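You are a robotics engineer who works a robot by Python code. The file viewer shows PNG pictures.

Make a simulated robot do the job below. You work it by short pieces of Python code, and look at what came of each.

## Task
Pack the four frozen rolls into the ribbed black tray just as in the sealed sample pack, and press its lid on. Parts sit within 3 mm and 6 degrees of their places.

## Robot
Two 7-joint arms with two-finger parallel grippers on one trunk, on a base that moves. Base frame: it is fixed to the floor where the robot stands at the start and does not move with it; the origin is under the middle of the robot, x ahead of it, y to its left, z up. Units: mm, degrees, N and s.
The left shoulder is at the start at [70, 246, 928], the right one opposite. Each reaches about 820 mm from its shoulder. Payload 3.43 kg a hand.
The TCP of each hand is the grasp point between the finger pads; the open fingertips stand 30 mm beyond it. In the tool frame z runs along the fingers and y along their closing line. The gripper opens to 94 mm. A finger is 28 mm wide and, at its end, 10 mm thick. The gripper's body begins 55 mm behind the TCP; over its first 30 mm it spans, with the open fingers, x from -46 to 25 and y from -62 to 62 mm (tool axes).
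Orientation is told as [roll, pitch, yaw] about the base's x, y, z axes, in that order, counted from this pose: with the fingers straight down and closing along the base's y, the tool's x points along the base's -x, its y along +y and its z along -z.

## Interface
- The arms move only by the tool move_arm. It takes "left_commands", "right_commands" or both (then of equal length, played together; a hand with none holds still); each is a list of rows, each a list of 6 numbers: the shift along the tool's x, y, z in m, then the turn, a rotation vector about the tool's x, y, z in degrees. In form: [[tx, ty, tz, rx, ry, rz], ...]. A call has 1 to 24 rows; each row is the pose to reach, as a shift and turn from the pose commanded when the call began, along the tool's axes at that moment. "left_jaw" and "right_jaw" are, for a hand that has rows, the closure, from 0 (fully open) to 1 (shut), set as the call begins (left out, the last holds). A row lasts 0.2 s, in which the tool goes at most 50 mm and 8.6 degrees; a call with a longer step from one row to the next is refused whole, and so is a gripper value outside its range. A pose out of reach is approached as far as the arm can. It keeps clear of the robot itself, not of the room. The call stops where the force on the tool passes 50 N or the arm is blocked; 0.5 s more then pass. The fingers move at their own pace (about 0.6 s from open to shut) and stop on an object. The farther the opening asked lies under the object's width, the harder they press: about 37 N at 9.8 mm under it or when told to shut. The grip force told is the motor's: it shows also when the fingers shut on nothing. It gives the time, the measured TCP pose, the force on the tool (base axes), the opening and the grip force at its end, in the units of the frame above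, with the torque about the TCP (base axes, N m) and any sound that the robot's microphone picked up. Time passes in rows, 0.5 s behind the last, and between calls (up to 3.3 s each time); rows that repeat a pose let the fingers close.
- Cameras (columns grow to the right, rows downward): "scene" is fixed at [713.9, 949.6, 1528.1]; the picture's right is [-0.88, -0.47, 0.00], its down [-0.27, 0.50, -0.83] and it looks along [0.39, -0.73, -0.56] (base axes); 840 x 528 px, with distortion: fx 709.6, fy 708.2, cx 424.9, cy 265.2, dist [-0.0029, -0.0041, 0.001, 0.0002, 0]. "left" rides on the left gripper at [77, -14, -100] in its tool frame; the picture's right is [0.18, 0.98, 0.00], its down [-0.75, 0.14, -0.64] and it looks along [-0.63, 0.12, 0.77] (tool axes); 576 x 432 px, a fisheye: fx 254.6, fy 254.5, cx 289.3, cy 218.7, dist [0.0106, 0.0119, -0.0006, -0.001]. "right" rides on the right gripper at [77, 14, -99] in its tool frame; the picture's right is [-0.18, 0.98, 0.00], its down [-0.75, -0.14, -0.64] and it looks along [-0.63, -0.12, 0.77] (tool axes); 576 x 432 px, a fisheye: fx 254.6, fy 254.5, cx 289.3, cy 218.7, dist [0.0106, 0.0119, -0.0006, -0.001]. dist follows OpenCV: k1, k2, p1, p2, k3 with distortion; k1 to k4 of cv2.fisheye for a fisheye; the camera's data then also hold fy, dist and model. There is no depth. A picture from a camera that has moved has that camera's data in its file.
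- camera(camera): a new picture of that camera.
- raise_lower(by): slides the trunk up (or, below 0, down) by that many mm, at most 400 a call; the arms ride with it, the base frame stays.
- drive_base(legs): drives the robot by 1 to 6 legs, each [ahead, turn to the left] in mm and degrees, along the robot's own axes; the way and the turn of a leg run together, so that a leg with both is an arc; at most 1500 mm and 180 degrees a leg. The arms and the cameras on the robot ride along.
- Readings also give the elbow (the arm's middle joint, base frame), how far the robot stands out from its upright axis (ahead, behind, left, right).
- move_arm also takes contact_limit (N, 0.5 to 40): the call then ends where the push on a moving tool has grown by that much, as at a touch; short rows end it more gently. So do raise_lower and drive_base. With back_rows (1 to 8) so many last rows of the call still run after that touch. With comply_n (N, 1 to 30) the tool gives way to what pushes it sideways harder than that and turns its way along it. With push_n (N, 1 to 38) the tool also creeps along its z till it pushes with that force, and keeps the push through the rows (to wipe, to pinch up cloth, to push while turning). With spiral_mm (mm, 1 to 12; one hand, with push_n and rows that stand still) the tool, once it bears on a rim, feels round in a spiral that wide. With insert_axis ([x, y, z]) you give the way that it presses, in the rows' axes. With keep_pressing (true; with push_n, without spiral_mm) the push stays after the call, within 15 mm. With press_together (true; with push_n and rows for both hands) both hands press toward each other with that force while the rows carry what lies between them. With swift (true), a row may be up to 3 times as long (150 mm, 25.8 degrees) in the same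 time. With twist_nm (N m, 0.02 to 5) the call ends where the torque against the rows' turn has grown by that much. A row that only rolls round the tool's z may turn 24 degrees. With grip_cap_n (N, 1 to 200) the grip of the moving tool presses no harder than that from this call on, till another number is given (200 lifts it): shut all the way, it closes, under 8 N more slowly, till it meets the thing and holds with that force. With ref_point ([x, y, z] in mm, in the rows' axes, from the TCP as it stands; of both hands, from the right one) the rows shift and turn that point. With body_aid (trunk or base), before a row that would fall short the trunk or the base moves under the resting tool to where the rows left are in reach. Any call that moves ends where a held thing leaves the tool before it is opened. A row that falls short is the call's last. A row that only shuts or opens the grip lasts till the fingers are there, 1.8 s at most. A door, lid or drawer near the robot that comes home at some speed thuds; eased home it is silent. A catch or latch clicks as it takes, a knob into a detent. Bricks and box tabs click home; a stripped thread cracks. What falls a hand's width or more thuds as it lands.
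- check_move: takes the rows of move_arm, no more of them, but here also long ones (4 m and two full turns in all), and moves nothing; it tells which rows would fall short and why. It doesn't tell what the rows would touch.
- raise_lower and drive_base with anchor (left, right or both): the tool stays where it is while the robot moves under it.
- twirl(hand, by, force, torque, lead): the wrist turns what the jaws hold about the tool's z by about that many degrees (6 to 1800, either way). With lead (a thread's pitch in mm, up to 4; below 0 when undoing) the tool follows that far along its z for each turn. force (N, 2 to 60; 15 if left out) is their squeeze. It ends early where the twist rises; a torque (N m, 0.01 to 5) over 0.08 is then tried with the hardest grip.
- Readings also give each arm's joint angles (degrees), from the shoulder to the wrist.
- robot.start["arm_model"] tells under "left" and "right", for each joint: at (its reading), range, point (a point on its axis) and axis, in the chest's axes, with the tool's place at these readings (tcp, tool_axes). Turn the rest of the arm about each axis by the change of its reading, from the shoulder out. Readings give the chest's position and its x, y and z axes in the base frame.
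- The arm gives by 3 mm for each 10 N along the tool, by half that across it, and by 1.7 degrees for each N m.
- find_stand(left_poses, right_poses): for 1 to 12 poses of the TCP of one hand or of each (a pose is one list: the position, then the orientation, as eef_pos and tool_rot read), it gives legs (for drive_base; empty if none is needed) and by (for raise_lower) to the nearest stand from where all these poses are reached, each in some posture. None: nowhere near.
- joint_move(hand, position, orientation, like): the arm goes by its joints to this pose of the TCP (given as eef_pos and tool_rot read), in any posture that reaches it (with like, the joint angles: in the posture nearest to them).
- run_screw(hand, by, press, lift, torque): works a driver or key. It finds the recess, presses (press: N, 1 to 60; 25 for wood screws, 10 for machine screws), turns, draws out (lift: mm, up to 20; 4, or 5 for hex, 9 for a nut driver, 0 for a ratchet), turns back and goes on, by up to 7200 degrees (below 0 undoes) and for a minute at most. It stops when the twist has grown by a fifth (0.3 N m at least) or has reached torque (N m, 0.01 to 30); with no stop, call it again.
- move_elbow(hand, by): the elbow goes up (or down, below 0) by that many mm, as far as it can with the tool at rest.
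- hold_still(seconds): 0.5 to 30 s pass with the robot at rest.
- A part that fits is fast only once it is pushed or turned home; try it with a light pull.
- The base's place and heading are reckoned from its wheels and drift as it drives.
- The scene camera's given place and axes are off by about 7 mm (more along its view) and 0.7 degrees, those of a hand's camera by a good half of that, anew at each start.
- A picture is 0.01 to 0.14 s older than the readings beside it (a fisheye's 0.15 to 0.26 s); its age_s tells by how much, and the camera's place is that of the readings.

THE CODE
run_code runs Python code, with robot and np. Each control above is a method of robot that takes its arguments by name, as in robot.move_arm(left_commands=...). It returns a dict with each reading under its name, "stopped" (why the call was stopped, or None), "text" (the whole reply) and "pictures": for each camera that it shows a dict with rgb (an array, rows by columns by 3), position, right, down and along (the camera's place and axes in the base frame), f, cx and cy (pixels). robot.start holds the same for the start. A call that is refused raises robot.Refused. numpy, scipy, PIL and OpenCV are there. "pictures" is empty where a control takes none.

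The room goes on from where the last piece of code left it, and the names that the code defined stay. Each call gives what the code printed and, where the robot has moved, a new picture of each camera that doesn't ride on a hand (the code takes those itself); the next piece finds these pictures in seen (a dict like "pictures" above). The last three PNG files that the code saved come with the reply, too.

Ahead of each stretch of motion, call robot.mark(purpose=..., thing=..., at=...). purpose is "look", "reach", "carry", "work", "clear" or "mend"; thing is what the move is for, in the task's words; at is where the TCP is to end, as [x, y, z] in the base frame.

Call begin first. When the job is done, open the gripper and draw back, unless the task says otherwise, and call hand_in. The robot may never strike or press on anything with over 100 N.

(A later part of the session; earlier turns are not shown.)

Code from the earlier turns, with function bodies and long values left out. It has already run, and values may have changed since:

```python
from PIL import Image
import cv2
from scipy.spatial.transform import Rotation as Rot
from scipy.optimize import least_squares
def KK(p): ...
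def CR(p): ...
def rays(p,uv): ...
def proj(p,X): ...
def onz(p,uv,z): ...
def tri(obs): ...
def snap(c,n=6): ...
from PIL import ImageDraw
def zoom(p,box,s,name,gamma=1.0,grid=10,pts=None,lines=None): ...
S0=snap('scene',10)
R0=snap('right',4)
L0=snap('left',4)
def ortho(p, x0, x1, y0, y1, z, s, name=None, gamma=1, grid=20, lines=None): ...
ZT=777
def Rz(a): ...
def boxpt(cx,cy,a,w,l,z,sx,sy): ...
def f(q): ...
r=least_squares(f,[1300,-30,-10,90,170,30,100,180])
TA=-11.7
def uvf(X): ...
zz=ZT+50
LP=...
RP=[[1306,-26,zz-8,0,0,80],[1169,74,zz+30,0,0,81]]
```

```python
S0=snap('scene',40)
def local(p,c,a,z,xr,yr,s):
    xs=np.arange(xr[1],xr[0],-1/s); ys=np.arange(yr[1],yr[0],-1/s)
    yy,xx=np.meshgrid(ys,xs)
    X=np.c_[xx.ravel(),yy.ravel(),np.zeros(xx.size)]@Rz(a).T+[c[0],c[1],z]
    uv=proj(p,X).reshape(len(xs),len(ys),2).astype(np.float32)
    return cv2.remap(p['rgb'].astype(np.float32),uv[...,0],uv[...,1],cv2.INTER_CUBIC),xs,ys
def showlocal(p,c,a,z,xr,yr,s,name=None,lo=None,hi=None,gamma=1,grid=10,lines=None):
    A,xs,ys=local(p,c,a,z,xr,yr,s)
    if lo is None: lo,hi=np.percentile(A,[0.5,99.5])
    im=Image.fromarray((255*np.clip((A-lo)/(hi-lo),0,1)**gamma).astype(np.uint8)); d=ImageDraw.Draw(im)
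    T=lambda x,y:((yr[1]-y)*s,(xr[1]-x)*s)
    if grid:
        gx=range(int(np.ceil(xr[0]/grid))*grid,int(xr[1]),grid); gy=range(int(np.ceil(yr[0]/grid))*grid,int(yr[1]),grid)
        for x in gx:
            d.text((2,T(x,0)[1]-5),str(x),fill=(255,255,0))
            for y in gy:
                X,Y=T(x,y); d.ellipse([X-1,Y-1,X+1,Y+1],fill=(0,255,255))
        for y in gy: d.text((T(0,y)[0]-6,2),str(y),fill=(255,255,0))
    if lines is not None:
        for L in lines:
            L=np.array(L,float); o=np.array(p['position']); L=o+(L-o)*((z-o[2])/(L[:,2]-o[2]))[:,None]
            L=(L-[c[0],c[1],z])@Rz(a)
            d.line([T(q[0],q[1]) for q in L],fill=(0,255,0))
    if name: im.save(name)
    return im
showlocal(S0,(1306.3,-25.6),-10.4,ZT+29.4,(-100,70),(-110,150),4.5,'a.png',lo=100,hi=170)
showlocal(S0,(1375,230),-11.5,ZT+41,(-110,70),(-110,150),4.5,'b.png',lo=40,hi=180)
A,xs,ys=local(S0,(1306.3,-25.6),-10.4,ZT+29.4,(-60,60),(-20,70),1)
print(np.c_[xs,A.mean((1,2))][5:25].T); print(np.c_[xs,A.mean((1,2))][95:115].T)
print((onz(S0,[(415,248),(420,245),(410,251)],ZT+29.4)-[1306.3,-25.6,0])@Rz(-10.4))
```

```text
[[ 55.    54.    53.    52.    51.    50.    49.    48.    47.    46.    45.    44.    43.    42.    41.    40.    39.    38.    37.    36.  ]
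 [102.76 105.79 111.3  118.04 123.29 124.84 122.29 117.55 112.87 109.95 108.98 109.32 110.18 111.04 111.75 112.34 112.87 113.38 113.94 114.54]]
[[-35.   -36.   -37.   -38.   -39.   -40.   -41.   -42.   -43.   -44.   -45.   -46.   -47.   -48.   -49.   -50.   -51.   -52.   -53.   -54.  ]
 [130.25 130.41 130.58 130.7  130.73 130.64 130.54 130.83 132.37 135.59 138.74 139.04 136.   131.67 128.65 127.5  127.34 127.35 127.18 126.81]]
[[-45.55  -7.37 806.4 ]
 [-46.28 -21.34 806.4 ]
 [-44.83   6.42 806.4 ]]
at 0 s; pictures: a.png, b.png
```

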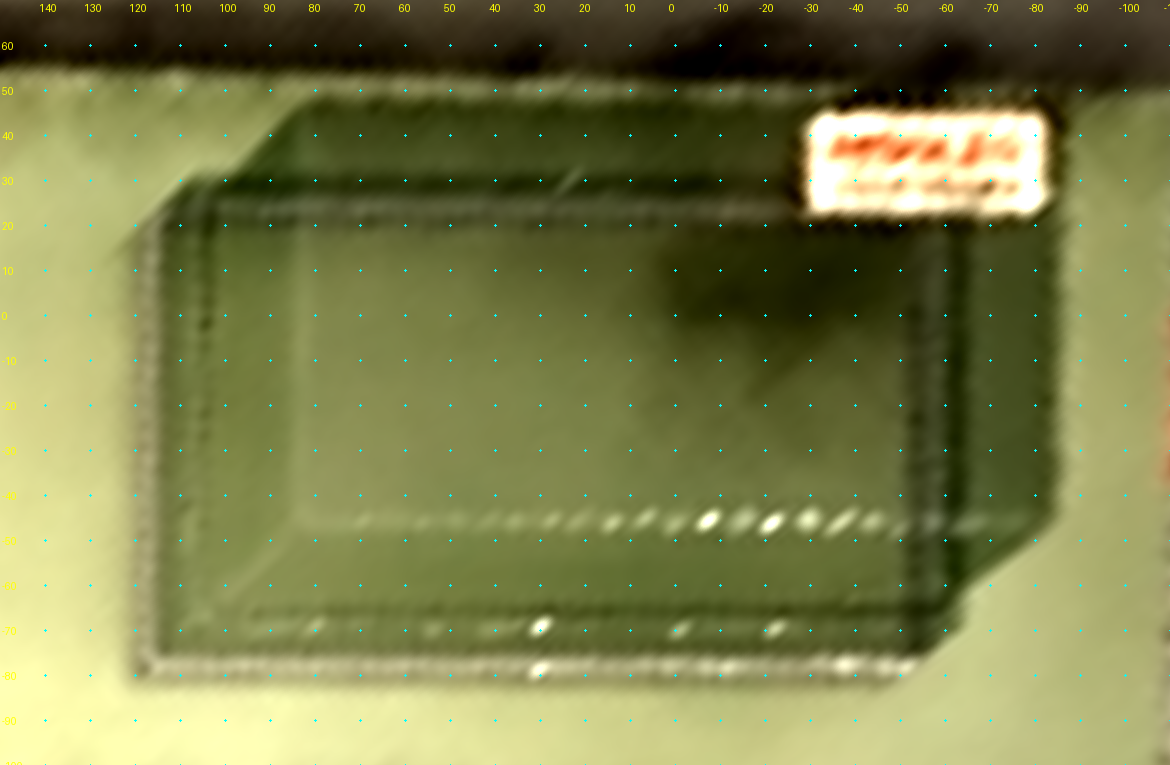

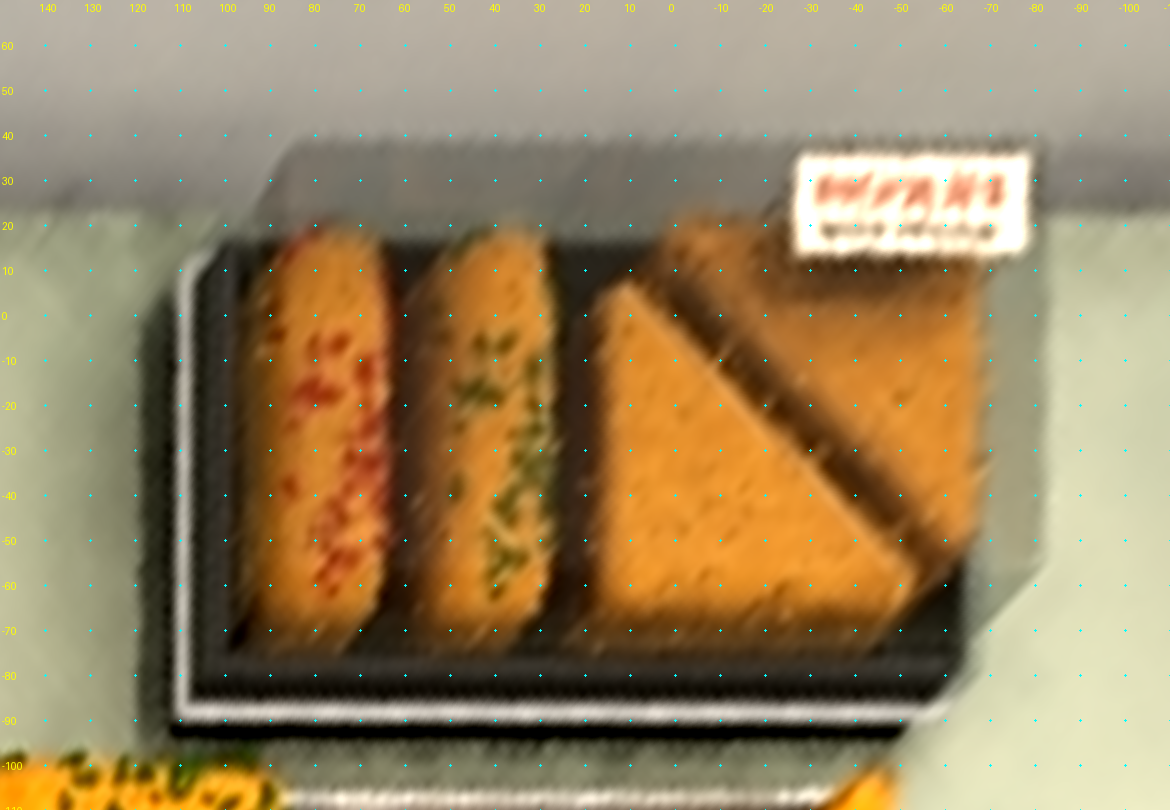

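```python
for pose in ([1500,300,1000,0,-90,0],[1600,200,1000,0,-90,0],[1650,100,1000,0,-90,0],[1700,100,1000,0,-90,0],[1800,100,1000,0,-90,0],[-1700,0,1000,0,-90,180],[-1900,0,1000,0,-90,180],[1500,-600,1200,0,-90,0],[1600,-600,1200,0,-90,0]):
    try: print(pose,robot.find_stand(left_poses=[pose])['text'].replace('\n',' '))
    except Exception as e: print(e)
AM=robot.start['arm_model']
R00=np.diag([-1.,1,-1])
def rpy2R(r): return Rot.from_euler('xyz',r,degrees=True).as_matrix()@R00
def R2rpy(R): return Rot.from_matrix(R@R00).as_euler('xyz',degrees=True)
def rod(a,t):
    K=np.array([[0,-a[2],a[1]],[a[2],0,-a[0]],[-a[1],a[0],0]]); return np.eye(3)+np.sin(t)*K+(1-np.cos(t))*K@K
MM={h:dict(at=np.array(m['at']),pt=np.array(m['point']),ax=np.array(m['axis'])/np.linalg.norm(m['axis'],axis=1,keepdims=True),tcp=np.array(m['tcp']),R=np.array(m['tool_axes']).T,rg=np.array(m['range'])) for h,m in AM.items()}
def fk(h,q,jac=False):
    m=MM[h];R=np.eye(3);t=np.zeros(3);ps=[];ax=[]
    for i in range(7):
        ps.append(R@m['pt'][i]+t);ax.append(R@m['ax'][i])
        Q=rod(m['ax'][i],np.radians(q[i]-m['at'][i]))
        t=t+R@(m['pt'][i]-Q@m['pt'][i]);R=R@Q
    p=R@m['tcp']+t
    if jac:
        ps=np.array(ps);ax=np.array(ax)
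        return p,R@m['R'],np.r_[np.cross(ax,p-ps).T/300,ax.T]
    return p,R@m['R'],ps
def ik(h,p,R,q0,n=60):
    q=np.array(q0,float);rg=MM[h]['rg']
    for _ in range(n):
        pp,RR,J=fk(h,q,True)
        e=np.r_[(p-pp)/300,Rot.from_matrix(R@RR.T).as_rotvec()]
        if np.linalg.norm(e)<5e-4: break
        W=np.ones(7)
        for k in range(2):
            Jw=J*W; dq=np.degrees(W*(Jw.T@np.linalg.solve(Jw@Jw.T+1e-4*np.eye(6),e)))
            bad=((q<=rg[:,0]+1e-6)&(dq<0))|((q>=rg[:,1]-1e-6)&(dq>0))
            if not bad.any(): break
            W[bad]=0
        dq*=min(1,20/max(1e-9,abs(dq).max()))
        q=np.clip(q+dq,rg[:,0],rg[:,1])
    return q,np.linalg.norm(e)
for e in (2,10,20,30,40,50,60):
    q=MM['left']['at'].copy();q[3]=e;ps=fk('left',q)[2];print(e,np.linalg.norm(ps[5]-ps[1]))
```

```text
[1500, 300, 1000, 0, -90, 0] legs: [[0.0, 14.0], [618.5, 0.0], [0.0, -74.0]] by: 0.0
[1600, 200, 1000, 0, -90, 0] legs: [[0.0, 14.0], [618.5, 0.0], [0.0, -74.0]] by: 0.0
[1650, 100, 1000, 0, -90, 0] legs: None by: None
[1700, 100, 1000, 0, -90, 0] legs: None by: None
[1800, 100, 1000, 0, -90, 0] legs: None by: None
[-1700, 0, 1000, 0, -90, 180] legs: None by: None
[-1900, 0, 1000, 0, -90, 180] legs: None by: None
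[1500, -600, 1200, 0, -90, 0] legs: [[0.0, -41.2], [797.3, 0.0], [0.0, -18.8]] by: 200.0
[1600, -600, 1200, 0, -90, 0] legs: [[0.0, -45.0], [848.5, 0.0], [0.0, -15.0]] by: 200.0
2 624.9222870796109
10 626.787734429811
20 624.8477163419711
30 618.1769307602048
40 606.8269589286734
50 590.8856474770614
60 570.4765754487177
at 0 s; pictures: scene
```

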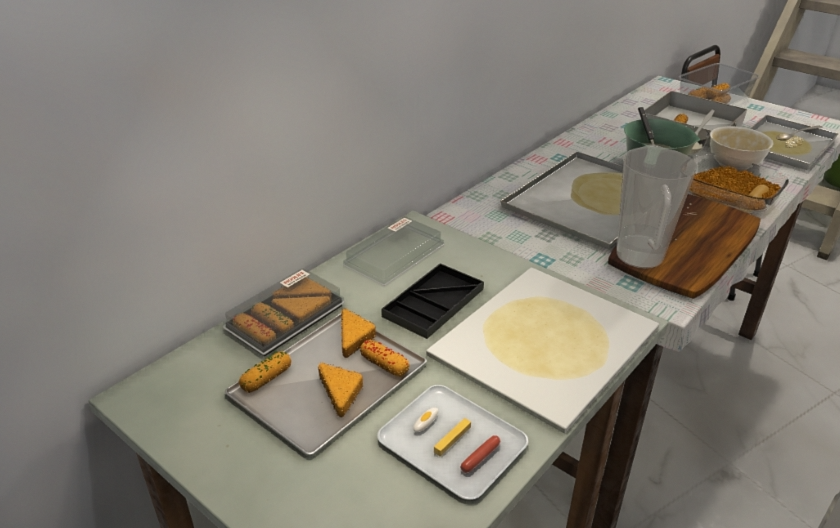

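```python
jb=onz(S0,[(641,252)],772)[0];print('jug',jb,uvf(jb),[(z,proj(S0,[jb[0],jb[1],z])[0]) for z in (940,960,980,1000)])
ST=dict(robot.start)
def cur(h): return np.array(ST[h+'_eef_pos'],float),rpy2R(ST[h+'_tool_rot'])
def rows_from(p0,R0_,poses):
    return [list(map(float,np.r_[R0_.T@(np.array(p)-p0)/1000,Rot.from_matrix(R0_.T@R).as_rotvec(degrees=True)])) for p,R in poses]
def Y(a): return rpy2R([0,0,a])
def Rx(a): return Rot.from_euler('x',a,degrees=True).as_matrix()
def Ry(a): return Rot.from_euler('y',a,degrees=True).as_matrix()
def lidR(h,yaw,tilt,pitch):
    s=1 if h=='left' else -1
    return Rz(yaw)@Ry(-pitch)@Rx(-s*tilt)@Y(90*s)
def lidpose(h,c,yaw,z,tilt=35,pitch=15,off=0):
    s=1 if h=='left' else -1; R=lidR(h,yaw,tilt,pitch)
    k=np.array([c[0],c[1],z])+Rz(yaw)@[0,s*(84.5+off),0]
    return k-R@[10,0,30],R
print(lidR('left',0,35,15))
def dry(h,seq,u0=590,v0=335,hd=TA,up=100):
    b=Rz(TA)@[u0,v0,up]
    ps=[(Rz(-hd)@(np.array(p,float)-b),Rz(-hd)@R) for p,R in seq]
    print(robot.check_move(**{h+'_commands':rows_from(*cur(h),ps)})['text'])
z=ZT+48
s1=[([1178,331,z+60],Y(-36)),([1178,331,z],Y(-36)),([1180,20,z+50],Y(36)),([1180,20,z],Y(36)),([1228,217,z+50],Y(126)),([1228,217,z],Y(126)),([1150,60,z],Y(36)),([1290,375,z],Y(-10)),([1175,105,z],Y(81)),([1152,266,z],Y(81)),([1180,140,z],Y(81)),lidpose('left',(1306,-26),-10.4,ZT+18),lidpose('left',(1169,74),-8.6,ZT+70),lidpose('left',(1169,74),-8.6,ZT+30)]
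dry('left',s1)
dry('right',[lidpose('right',(1306,-26),-10.4,ZT+118),lidpose('right',(1306,-26),-10.4,ZT+18),lidpose('right',(1169,74),-8.6,ZT+70),lidpose('right',(1169,74),-8.6,ZT+30)])
```

```text
jug [ 892.15 -267.46  772.  ] [[927.85 -80.98 772.  ]] [(940, array([656.82, 174.65])), (960, array([658.85, 164.69])), (980, array([660.93, 154.54])), (1000, array([663.04, 144.22]))]
[[-0.15 -0.97  0.21]
 [-0.82  0.   -0.57]
 [ 0.55 -0.26 -0.79]]
every row is in reach
every row is in reach
at 0 s; pictures: scene
```

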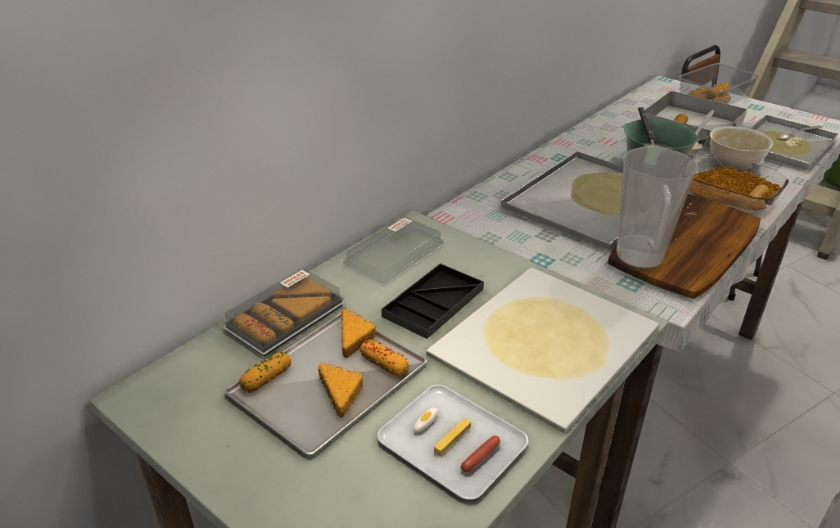

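```python
s2=[lidpose('right',(1306,-26),-10.4,ZT+118),lidpose('right',(1306,-26),-10.4,ZT+18),lidpose('right',(1169,74),-8.6,ZT+70),lidpose('right',(1169,74),-8.6,ZT+30)]
for u0,v0,up in ((575,330,100),(560,320,100),(545,310,100),(575,330,0)):
    print(u0,v0,up); dry('left',s1,u0,v0,up=up); dry('right',s2,u0,v0,up=up)
b=Rz(TA)@[580,330,0];print(b)
def legs_end(legs,x=1.4,y=-0.3,th=0):
    out=[]
    for s,a in legs:
        for k in range(50):
            th+=a/100; x+=s/50*np.cos(np.radians(th)); y+=s/50*np.sin(np.radians(th)); th+=a/100
            out.append((x,y,th))
    return np.array(out)
def f(q): return legs_end([[q[0]*0.35,q[1]],[q[0]*0.65,TA-q[1]]])[-1,:2]-b[:2]
r=least_squares(f,[700,40]);print(r.x); q=r.x
LEGS=[[q[0]*0.35,q[1]],[q[0]*0.65,TA-q[1]]]
print(uvf(legs_end(LEGS)[9::10]))
```

```text
575 330 100
every row is in reach
every row is in reach
560 320 100
every row is in reach
every row is in reach
545 310 100
left hand would fall short: row 12 (row 12: the arm is stretched; short by 4.0 mm and 1.0 degrees; another posture of the arm reaches the last pose; with body_aid the robot looks for a place from which the rows are in reach)
right hand would fall short: row 1, 2 (row 1: the arm is stretched; short by 7.0 mm and 1.0 degrees; another posture of the arm reaches the last pose; with body_aid the robot looks for a place from which the rows are in reach)
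575 330 0
every row is in reach
every row is in reach
[634.87 205.53   0.  ]
[689.81  43.57]
[[ 47.79  13.33   8.71]
 [ 91.59  33.54  17.43]
 [131.83  60.16  26.14]
 [167.57  92.56  34.85]
 [197.98 130.    43.57]
 [255.85 198.33  32.51]
 [325.74 254.3   21.46]
 [405.06 295.83  10.41]
 [490.88 321.38  -0.65]
 [580.   330.   -11.7 ]]
at 0 s; pictures: scene
```

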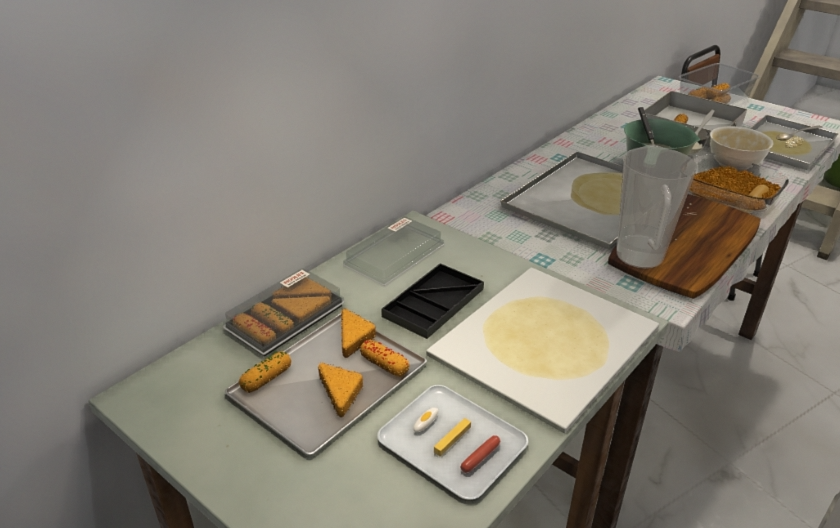

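```python
a=onz(L0,[(400,8),(375,60),(351,105)],0);print(a,uvf(a))
a=onz(R0,[(431,0),(419,84)],0);print(a,uvf(a))
X,e=tri([(L0,(351,105)),(R0,(419,84))]);print(X,uvf(X),e)
zoom(L0,(300,0,576,432),3,'a.png',gamma=0.7,grid=20)
zoom(R0,(376,0,576,400),3,'b.png',gamma=0.7,grid=20)
```

```text
[[ 84.49 575.55   0.  ]
 [346.21 532.61   0.  ]
 [575.16 485.86   0.  ]] [[-33.98 580.72   0.  ]
 [231.01 591.75   0.  ]
 [464.68 592.4    0.  ]]
[[188.63 572.81   0.  ]
 [595.64 489.18   0.  ]] [[ 68.55 599.16   0.  ]
 [484.06 599.81   0.  ]]
[580.91 479.08  21.11] [[471.69 586.92  21.11]] [array([-0.8,  2. ]), array([ 0.1, -2. ])]
at 0 s; pictures: a.png, b.png
```

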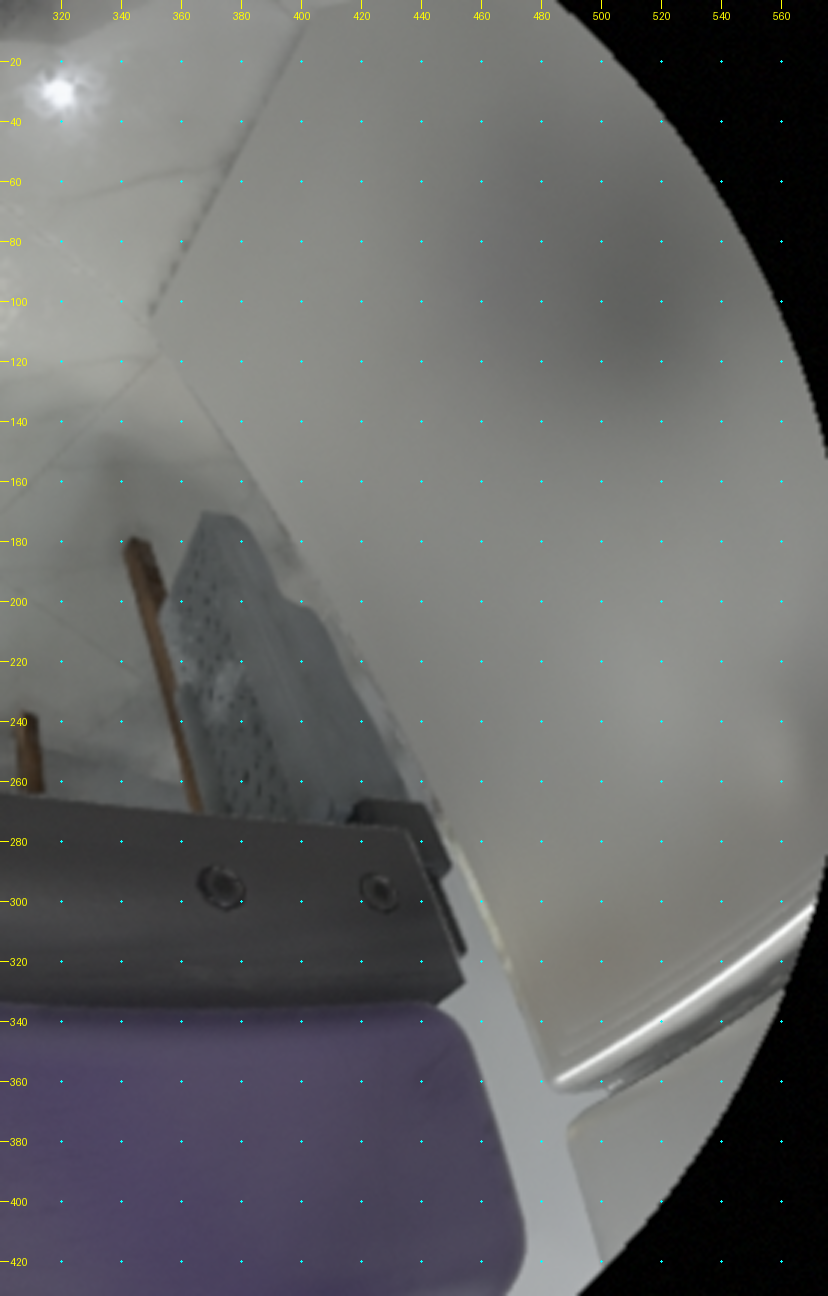

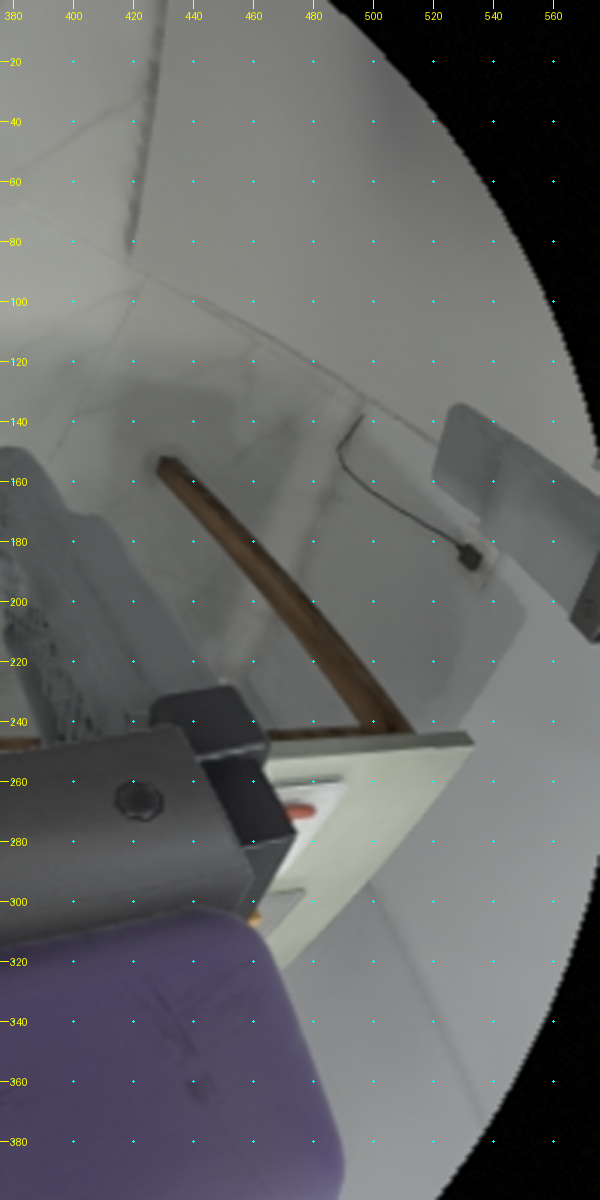

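```python
def vert(p1,u1,p2,u2):
    d1=rays(p1,u1)[0];d2=rays(p2,u2)[0]
    t=np.linalg.solve(np.c_[d1[:2],-d2[:2]],(p2['position']-p1['position'])[:2])
    return p1['position']+t[0]*d1
for u1 in [(483,357),(455,290),(400,182),(489,377),(501,420)]:
    print([uvf(vert(L0,u1,R0,u2))[0] for u2 in [(500,134),(460,111),(520,148)]])
for vv in (550,570):
    d=rays(L0,[(486,360),(530,332),(570,302),(540,343),(420,0)])@Rz(TA);o=uvf(L0['position'])[0]
    print(o+d*((vv-o[1])/d[:,1])[:,None])
for h in ('left','right'): print(fk(h,MM[h]['at'])[2])
```

```text
[array([ 501.47,  608.89, 1055.09]), array([ 516.15,  638.18, 1049.57]), array([ 500.77,  607.49, 1055.35])]
[array([500.38, 604.48, 932.22]), array([514.86, 633.21, 917.37]), array([499.69, 603.11, 932.93])]
[array([507.8 , 634.38, 571.19]), array([523.62, 666.99, 526.58]), array([507.05, 632.82, 573.31])]
[array([ 500.07,  603.25, 1087.72]), array([ 514.5 ,  631.83, 1084.75]), array([ 499.38,  601.88, 1087.87])]
[array([ 498.73,  597.84, 1152.88]), array([ 512.93,  625.75, 1154.85]), array([ 498.05,  596.51, 1152.79])]
[[ 469.44  550.   1071.65]
 [ 403.77  550.   1070.95]
 [ 347.96  550.   1071.34]
 [ 398.6   550.   1088.45]
 [ -25.38  550.    248.59]]
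[[ 479.31  570.   1068.23]
 [ 409.55  570.   1067.48]
 [ 350.27  570.   1067.89]
 [ 404.06  570.   1086.07]
 [ -46.26  570.    194.02]]
[array([ 69.9, 177.1,   0.1]), array([ 69.9, 246.3,   0.1]), array([ 84.2, 281.8,  78.1]), array([142.7, 349.1, 262.4]), array([238.8, 300.5, 289.8]), array([428. , 174.3, 291.2]), array([428. , 174.3, 236.2])]
[array([  69.9, -177.1,    0.1]), array([  69.9, -246.3,    0.1]), array([ 112. , -288.6,   63.2]), array([ 224.5, -362.3,  217.7]), array([ 292.9, -291.5,  269.2]), array([ 409.7, -107.3,  333.8]), array([ 409.8, -107.1,  278.8])]
at 0 s; pictures: none, as the robot has not moved
```

```python
from scipy.spatial.transform import Slerp
def upd(r,show=True):
    ST.update({k:v for k,v in r.items() if k!='pictures'})
    if show: print(r['text'])
    return r
def brief(r,hs=('left',)):
    upd(r,False)
    for h in hs: print(h,r[h+'_eef_pos'],r[h+'_tool_rot'],'F',r[h+'_wrist_force'],'gap',r[h+'_finger_gap'],r[h+'_finger_force'],'q',r[h+'_joint angles'],'elb',r[h+'_elbow'])
    print('t',r['t'],'stopped',r['stopped'],'chest',r['chest position'],[l for l in r['text'].split('\n') if not any(l.startswith(k) for k in ('t:','left_','right_','trunk','robot x','stands','chest'))])
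def dense(p0,R0_,wps,blend=0.0,N=400):
    Ps=np.array([p0]+[np.array(w[0],float) for w in wps]);Rs=Rot.from_matrix([R0_]+[w[1] for w in wps])
    d=np.maximum(np.linalg.norm(np.diff(Ps,axis=0),axis=1)/45,np.degrees((Rs[1:]*Rs[:-1].inv()).magnitude())/8)+1e-6
    s=np.r_[0,np.cumsum(d)];t=np.linspace(0,s[-1],N)
    P_=np.c_[[np.interp(t,s,Ps[:,i]) for i in range(3)]].T
    if blend>0 and len(wps)>1:
        k=min(N//2-1,max(1,int(blend/s[-1]*N)))
        E=np.r_[2*P_[0]-P_[k:0:-1],P_,2*P_[-1]-P_[-2:-k-2:-1]]
        w=np.hanning(2*k+1);w/=w.sum()
        P_=np.c_[[np.convolve(E[:,i],w,'valid') for i in range(3)]].T
    return P_,Slerp(s,Rs)(np.clip(t,0,s[-1])).as_matrix(),s[-1]
def sample(P_,R_,n):
    v=np.minimum(1,np.minimum((np.arange(n)+1)/2.0,(n-np.arange(n))/3.0));c=np.cumsum(v)/v.sum()
    return [(P_[i],R_[i]) for i in np.round(c*(len(P_)-1)).astype(int)]
def plan(paths,speed=1.0,blend=0.8,n=None):
    D={h:dense(*cur(h),w,blend) for h,w in paths.items()}
    if n is None: n=int(np.ceil(max(d[2] for d in D.values())/speed+1.5))
    assert n<=24,n
    return {h+'_commands':rows_from(*cur(h),sample(d[0],d[1],n)) for h,d in D.items()}
def go(paths,speed=1.0,blend=0.8,n=None,**kw):
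    c=plan(paths,speed,blend,n)
    t=robot.check_move(**c)['text']
    if 'every row is in reach' not in t: raise RuntimeError(t)
    r=robot.move_arm(**c,**kw);brief(r,list(paths));return r
def fl(p): return [float(round(x,1)) for x in p]
s1b=s1[:-3]
dry('left',s1b,565,205,up=0)
for h in ('left','right'):
    dry(h,[lidpose(h,(1306,-26),-10.4,ZT+80,30,25),lidpose(h,(1306,-26),-10.4,ZT+18,30,25),lidpose(h,(1169,74),-8.6,ZT+70,30,25),lidpose(h,(1169,74),-8.6,ZT+30,30,25)],565,205,up=180)
robot.mark(purpose='reach',thing='frozen rolls',at=[550,80,940])
r=go({'left':[([550,80,940],Y(-8))]},speed=0.8)
print(r['stands out'])
```

```text
every row is in reach
every row is in reach
every row is in reach
left [549.0, 79.9, 939.0] [-0.3, 0.1, -7.9] F [0.6, 0.4, 0.3] gap 94.2 0.0 q [139.3, 9.5, 45.8, 70.2, -1.7, -102.3, 61.5] elb [274.5, 273.8, 1134.7]
t 2.0 stopped None chest [-0.3, 0.4, 929.1] ["left joints allow a turn about the tool's z of: [290.0, -130.0]"]
[606.0, 272.0, 351.0, 437.0]
at 2 s; pictures: scene
```

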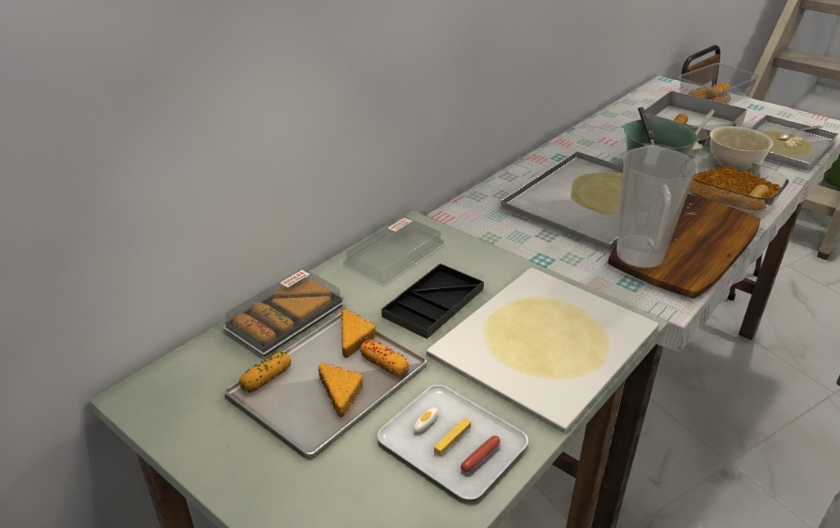

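```python
L1=snap('left',4)
zoom(L1,(0,0,576,432),2,'a.png',gamma=0.7,grid=20,lines=[np.array([[500,600,0],[500,600,1300]])@Rz(TA).T,np.array([[793,93,ZT],[793,820,ZT]])@Rz(TA).T,np.array([[830,130,0],[830,165,0],[830,165,700]])@Rz(TA).T])
ps=fk('left',ST['left_joint angles'])[2]
arm=np.r_[np.linspace(ps[1],ps[3],6),np.linspace(ps[3],ps[5],6)]
def clear(legs):
    m=1e9
    for x,y,th in legs_end(legs):
        A=uvf(arm@Rz(th).T+[x,y,0])
        d=np.hypot(np.maximum(A[:,0]-505,0),np.maximum(595-A[:,1],0))-77
        m=min(m,d.min())
    return m
for v0 in (190,205,220):
  b=Rz(TA)@[563,v0,0]
  for fr in (0.2,0.35,0.5,0.65):
    def f(q): return legs_end([[q[0]*fr,q[1]],[q[0]*(1-fr),TA-q[1]]])[-1,:2]-b[:2]
    q=least_squares(f,[600,20]).x; LG=[[q[0]*fr,q[1]],[q[0]*(1-fr),TA-q[1]]]
    print(v0,fr,np.array(LG).ravel(),clear(LG))
```

```text
190 0.2 [120.33  23.33 481.3  -35.03] 21.639022720857398
190 0.35 [210.09  21.57 390.16 -33.27] 17.585244264731784
190 0.5 [299.43  19.81 299.43 -31.51] 12.018151861870848
190 0.65 [388.37  18.06 209.12 -29.76] 3.5818887224682925
205 0.2 [121.62  26.05 486.49 -37.75] 4.975713391058903
205 0.35 [212.3   24.29 394.27 -35.99] 0.8421429684446906
205 0.5 [302.51  22.54 302.51 -34.24] -4.875928383595792
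205 0.65 [392.27  20.78 211.22 -32.48] -13.583085250722213
220 0.2 [123.01  28.73 492.05 -40.43] -11.254199911506532
220 0.35 [214.67  26.97 398.67 -38.67] -15.679042491128996
220 0.5 [305.82  25.21 305.82 -36.91] -21.495661962334452
220 0.65 [396.46  23.46 213.48 -35.16] -30.379354936641363
at 2 s; pictures: a.png
```

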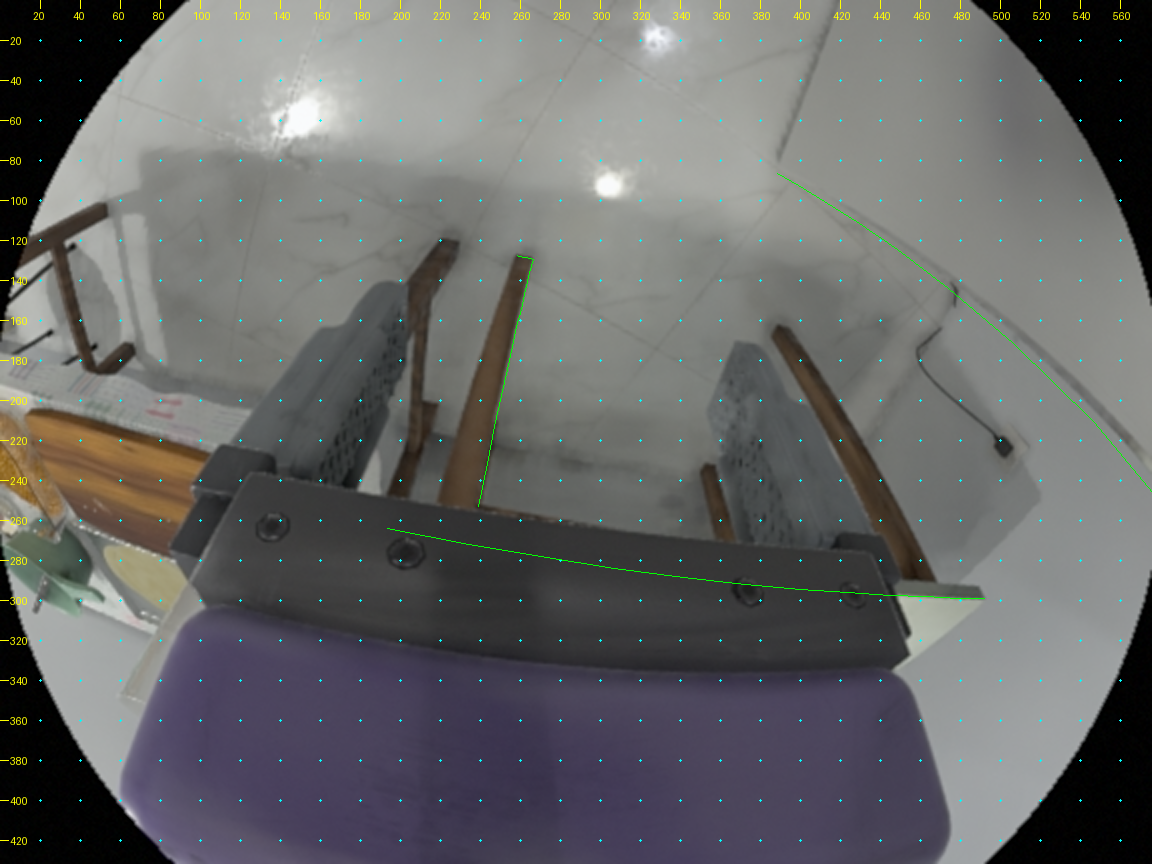

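```python
from scipy.optimize import minimize
RES={}
for v0,hd in ((160,0),(175,0),(190,0),(175,-5)):
    b=Rz(TA)@[563,v0,0]
    mk=lambda q:[[q[0]*100,q[1]*10],[q[2]*100,q[3]*10],[q[4]*100,TA+hd-q[1]*10-q[3]*10]]
    best=None
    for q0 in ([0.6,2,4,-1.5,1.4],[2,1,3,0,1]):
        r=minimize(lambda q:(-clear(mk(q))+0.15*np.abs(np.array(mk(q))[:,1]).sum())/10,q0,method='SLSQP',bounds=[(0.5,6),(-4,4),(0.5,6),(-4,4),(0.5,6)],constraints=[{'type':'eq','fun':lambda q:(legs_end(mk(q))[-1,:2]-b[:2])/100}],options=dict(maxiter=40))
        if best is None or r.fun<best.fun: best=r
    RES[v0,hd]=mk(best.x);print(v0,hd,np.array(mk(best.x)).ravel(),clear(mk(best.x)),uvf(legs_end(mk(best.x))[-1]))
dry('left',s1b,563,175,up=0)
dry('left',s1b,555,165,up=0)
for h in ('left','right'):
    dry(h,[lidpose(h,(1306,-26),-10.4,ZT+80,30,25),lidpose(h,(1306,-26),-10.4,ZT+18,30,25),lidpose(h,(1169,74),-8.6,ZT+70,30,25),lidpose(h,(1169,74),-8.6,ZT+30,30,25)],560,170,up=180)
```

```text
160 0 [ 50.03   4.47 484.59   1.34  50.   -17.51] 76.18000005009063 [[563.  160.  -11.7]]
175 0 [ 50.     5.68 489.07   1.98  50.   -19.36] 59.19634040783751 [[563.  175.  -11.7]]
190 0 [ 50.     8.17 493.88  -0.    50.   -19.87] 42.019966048384475 [[563.  190.  -11.7]]
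175 -5 [ 50.     6.1  489.57   1.58  50.   -24.38] 56.630923035230694 [[563.  175.  -16.7]]
every row is in reach
every row is in reach
every row is in reach
every row is in reach
at 2 s; pictures: scene
```

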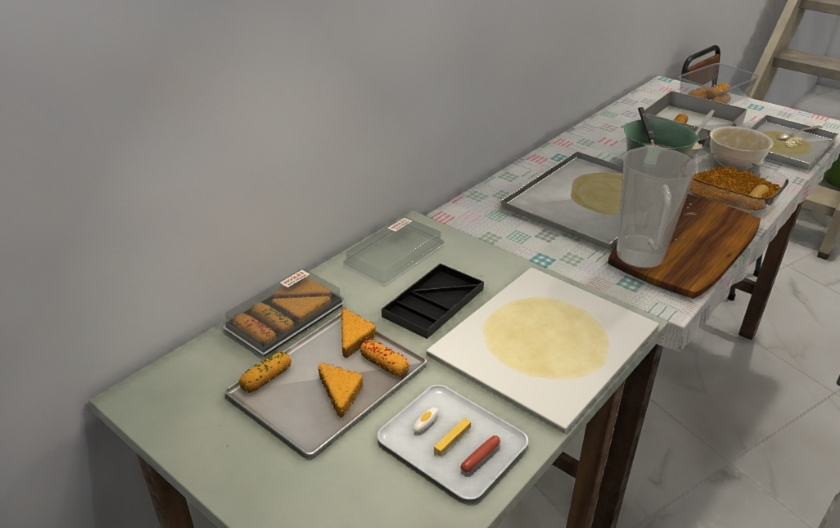

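```python
LG=[[50,7],[480,1],[50,-19.7]]
e=legs_end(LG)[-1];print(e,uvf(e),clear(LG))
robot.mark(purpose='reach',thing='frozen rolls',at=fl(Rz(e[2])@[549,80,939]+[e[0],e[1],0]))
r=upd(robot.drive_base(legs=LG))
def shot(h,n=6):
    p=snap(h,n);p['tcp'],p['R']=cur(h);p['h']=h;p['gap']=ST[h+'_finger_gap'];p['pos0']=np.array(p['position']);p['CR0']=CR(p);return p
L2=shot('left');R2=shot('right')
zoom(L2,(0,0,576,432),2,'a.png',gamma=0.7,grid=20)
zoom(R2,(0,0,576,432),2,'b.png',gamma=0.7,grid=20)
```

```text
[576.89  63.8  -11.7 ] [[551.97 179.46 -11.7 ]] 49.55933353750741
t: 6.9
left_eef_pos: [1133.2, 24.1, 938.8]
left_tool_rot: [0.1, 0.2, -20.2]
left_wrist_force: [1.5, 0.6, -0.3]
left_wrist_torque: [0.02, 0.02, 0.01]
left_finger_gap: 94.2
left_finger_force: 0.1
left_joint angles: [139.4, 9.3, 45.6, 70.1, -1.6, -102.5, 61.5]
left_elbow: [903.2, 270.3, 1136.9]
right_eef_pos: [958.9, -127.9, 1071.6]
right_tool_rot: [0.3, -0.1, -12.3]
right_wrist_force: [0.1, 0.3, -0.7]
right_wrist_torque: [0.03, 0.06, 0.0]
right_finger_gap: 94.0
right_finger_force: 0.1
right_joint angles: [146.4, 29.1, 74.1, 86.5, 87.8, 134.8, -172.4]
right_elbow: [721.6, -337.0, 1143.9]
trunk travel left (down, up): [-508.0, 332.0]
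robot x, y, heading: [580.0, 58.0, -12.1]
stands out: [606.0, 272.0, 350.0, 437.0]
chest position: [578.8, 61.3, 927.2]
chest axes: [[0.9778, -0.2097, -0.0005], [0.2097, 0.9778, 0.0004], [0.0004, -0.0005, 1.0]]
at 7 s; pictures: scene, a.png, b.png
```

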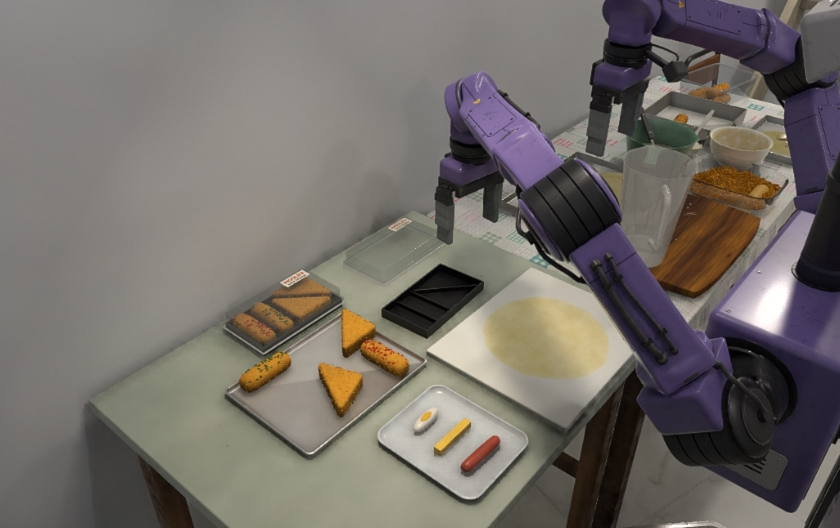

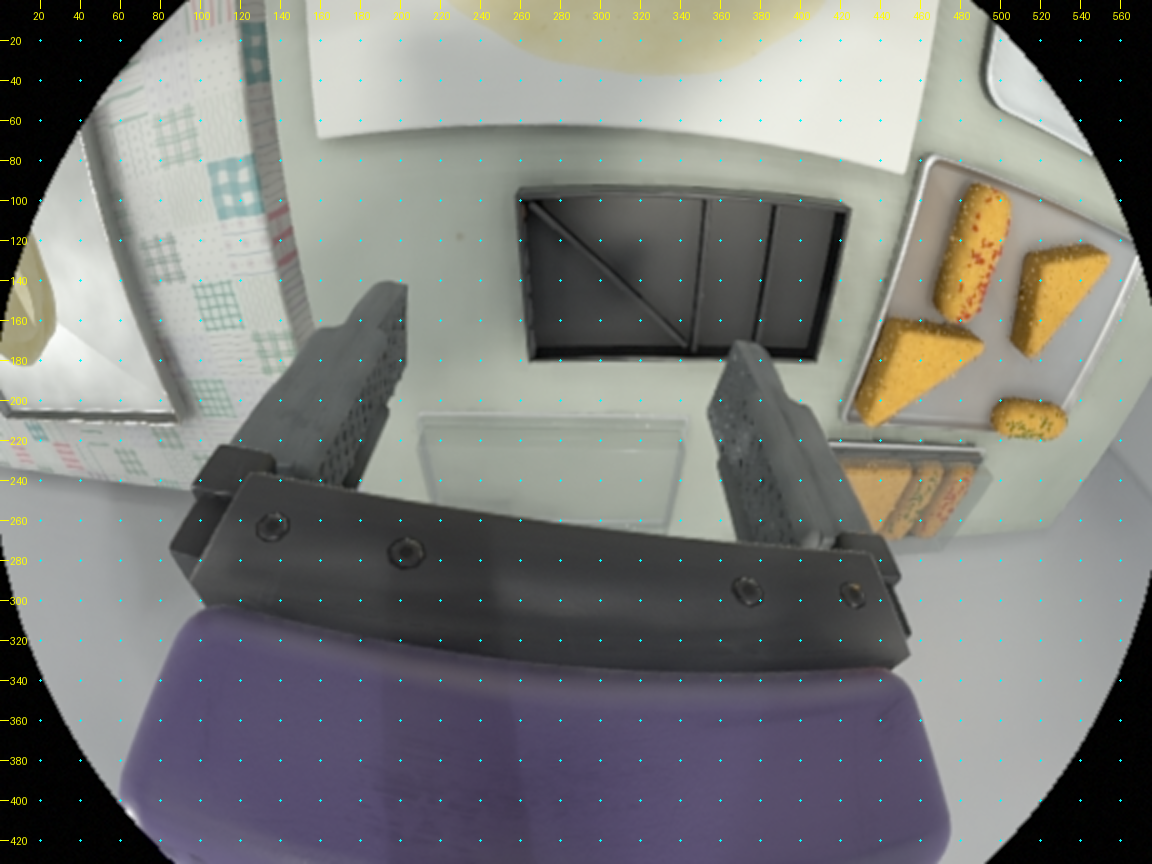

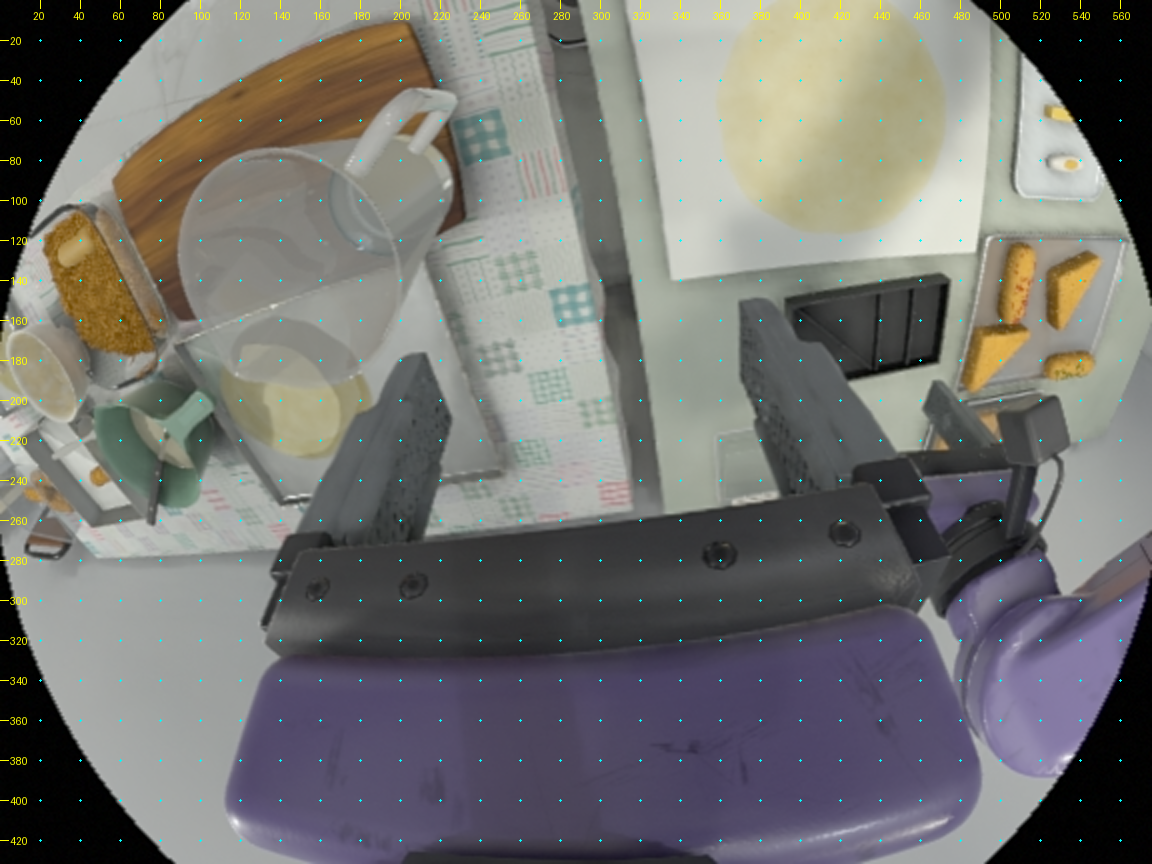

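```python
S1=snap('scene',12)
def fingerlines(tcp,R,gap):
    L=[]
    for s in (1,-1):
        g=s*gap/2;o=g+s*10
        L+=[[(14,g,30),(-14,g,30),(-14,o,30),(14,o,30),(14,g,30)],[(14,g,30),(14,g,-55)],[(-14,g,30),(-14,g,-55)]]
    L+=[[(25,-62,-55),(25,62,-55)]]
    return [np.array(l,float)@R.T+tcp for l in L]
zoom(L2,(70,120,480,340),3,'a.png',gamma=0.7,grid=10,lines=fingerlines(L2['tcp'],L2['R'],94.2))
zoom(L2,(245,75,445,195),6,'b.png',gamma=0.6,grid=10)
zoom(S1,(420,70,660,260),5,'c.png',gamma=0.6,grid=10,lines=fingerlines(*cur('left'),94.2)+fingerlines(*cur('right'),94))
for p in (L2,R2): print(p['R'].T@(p['position']-p['tcp']),p['R'].T@CR(p))
```

```text
[ 78.25 -13.68 -98.05] [[ 0.19 -0.75 -0.63]
 [ 0.98  0.14  0.12]
 [-0.   -0.64  0.77]]
[ 77.62  13.24 -99.07] [[-0.18 -0.75 -0.63]
 [ 0.98 -0.14 -0.12]
 [-0.   -0.64  0.77]]
at 7 s; pictures: a.png, b.png, c.png
```

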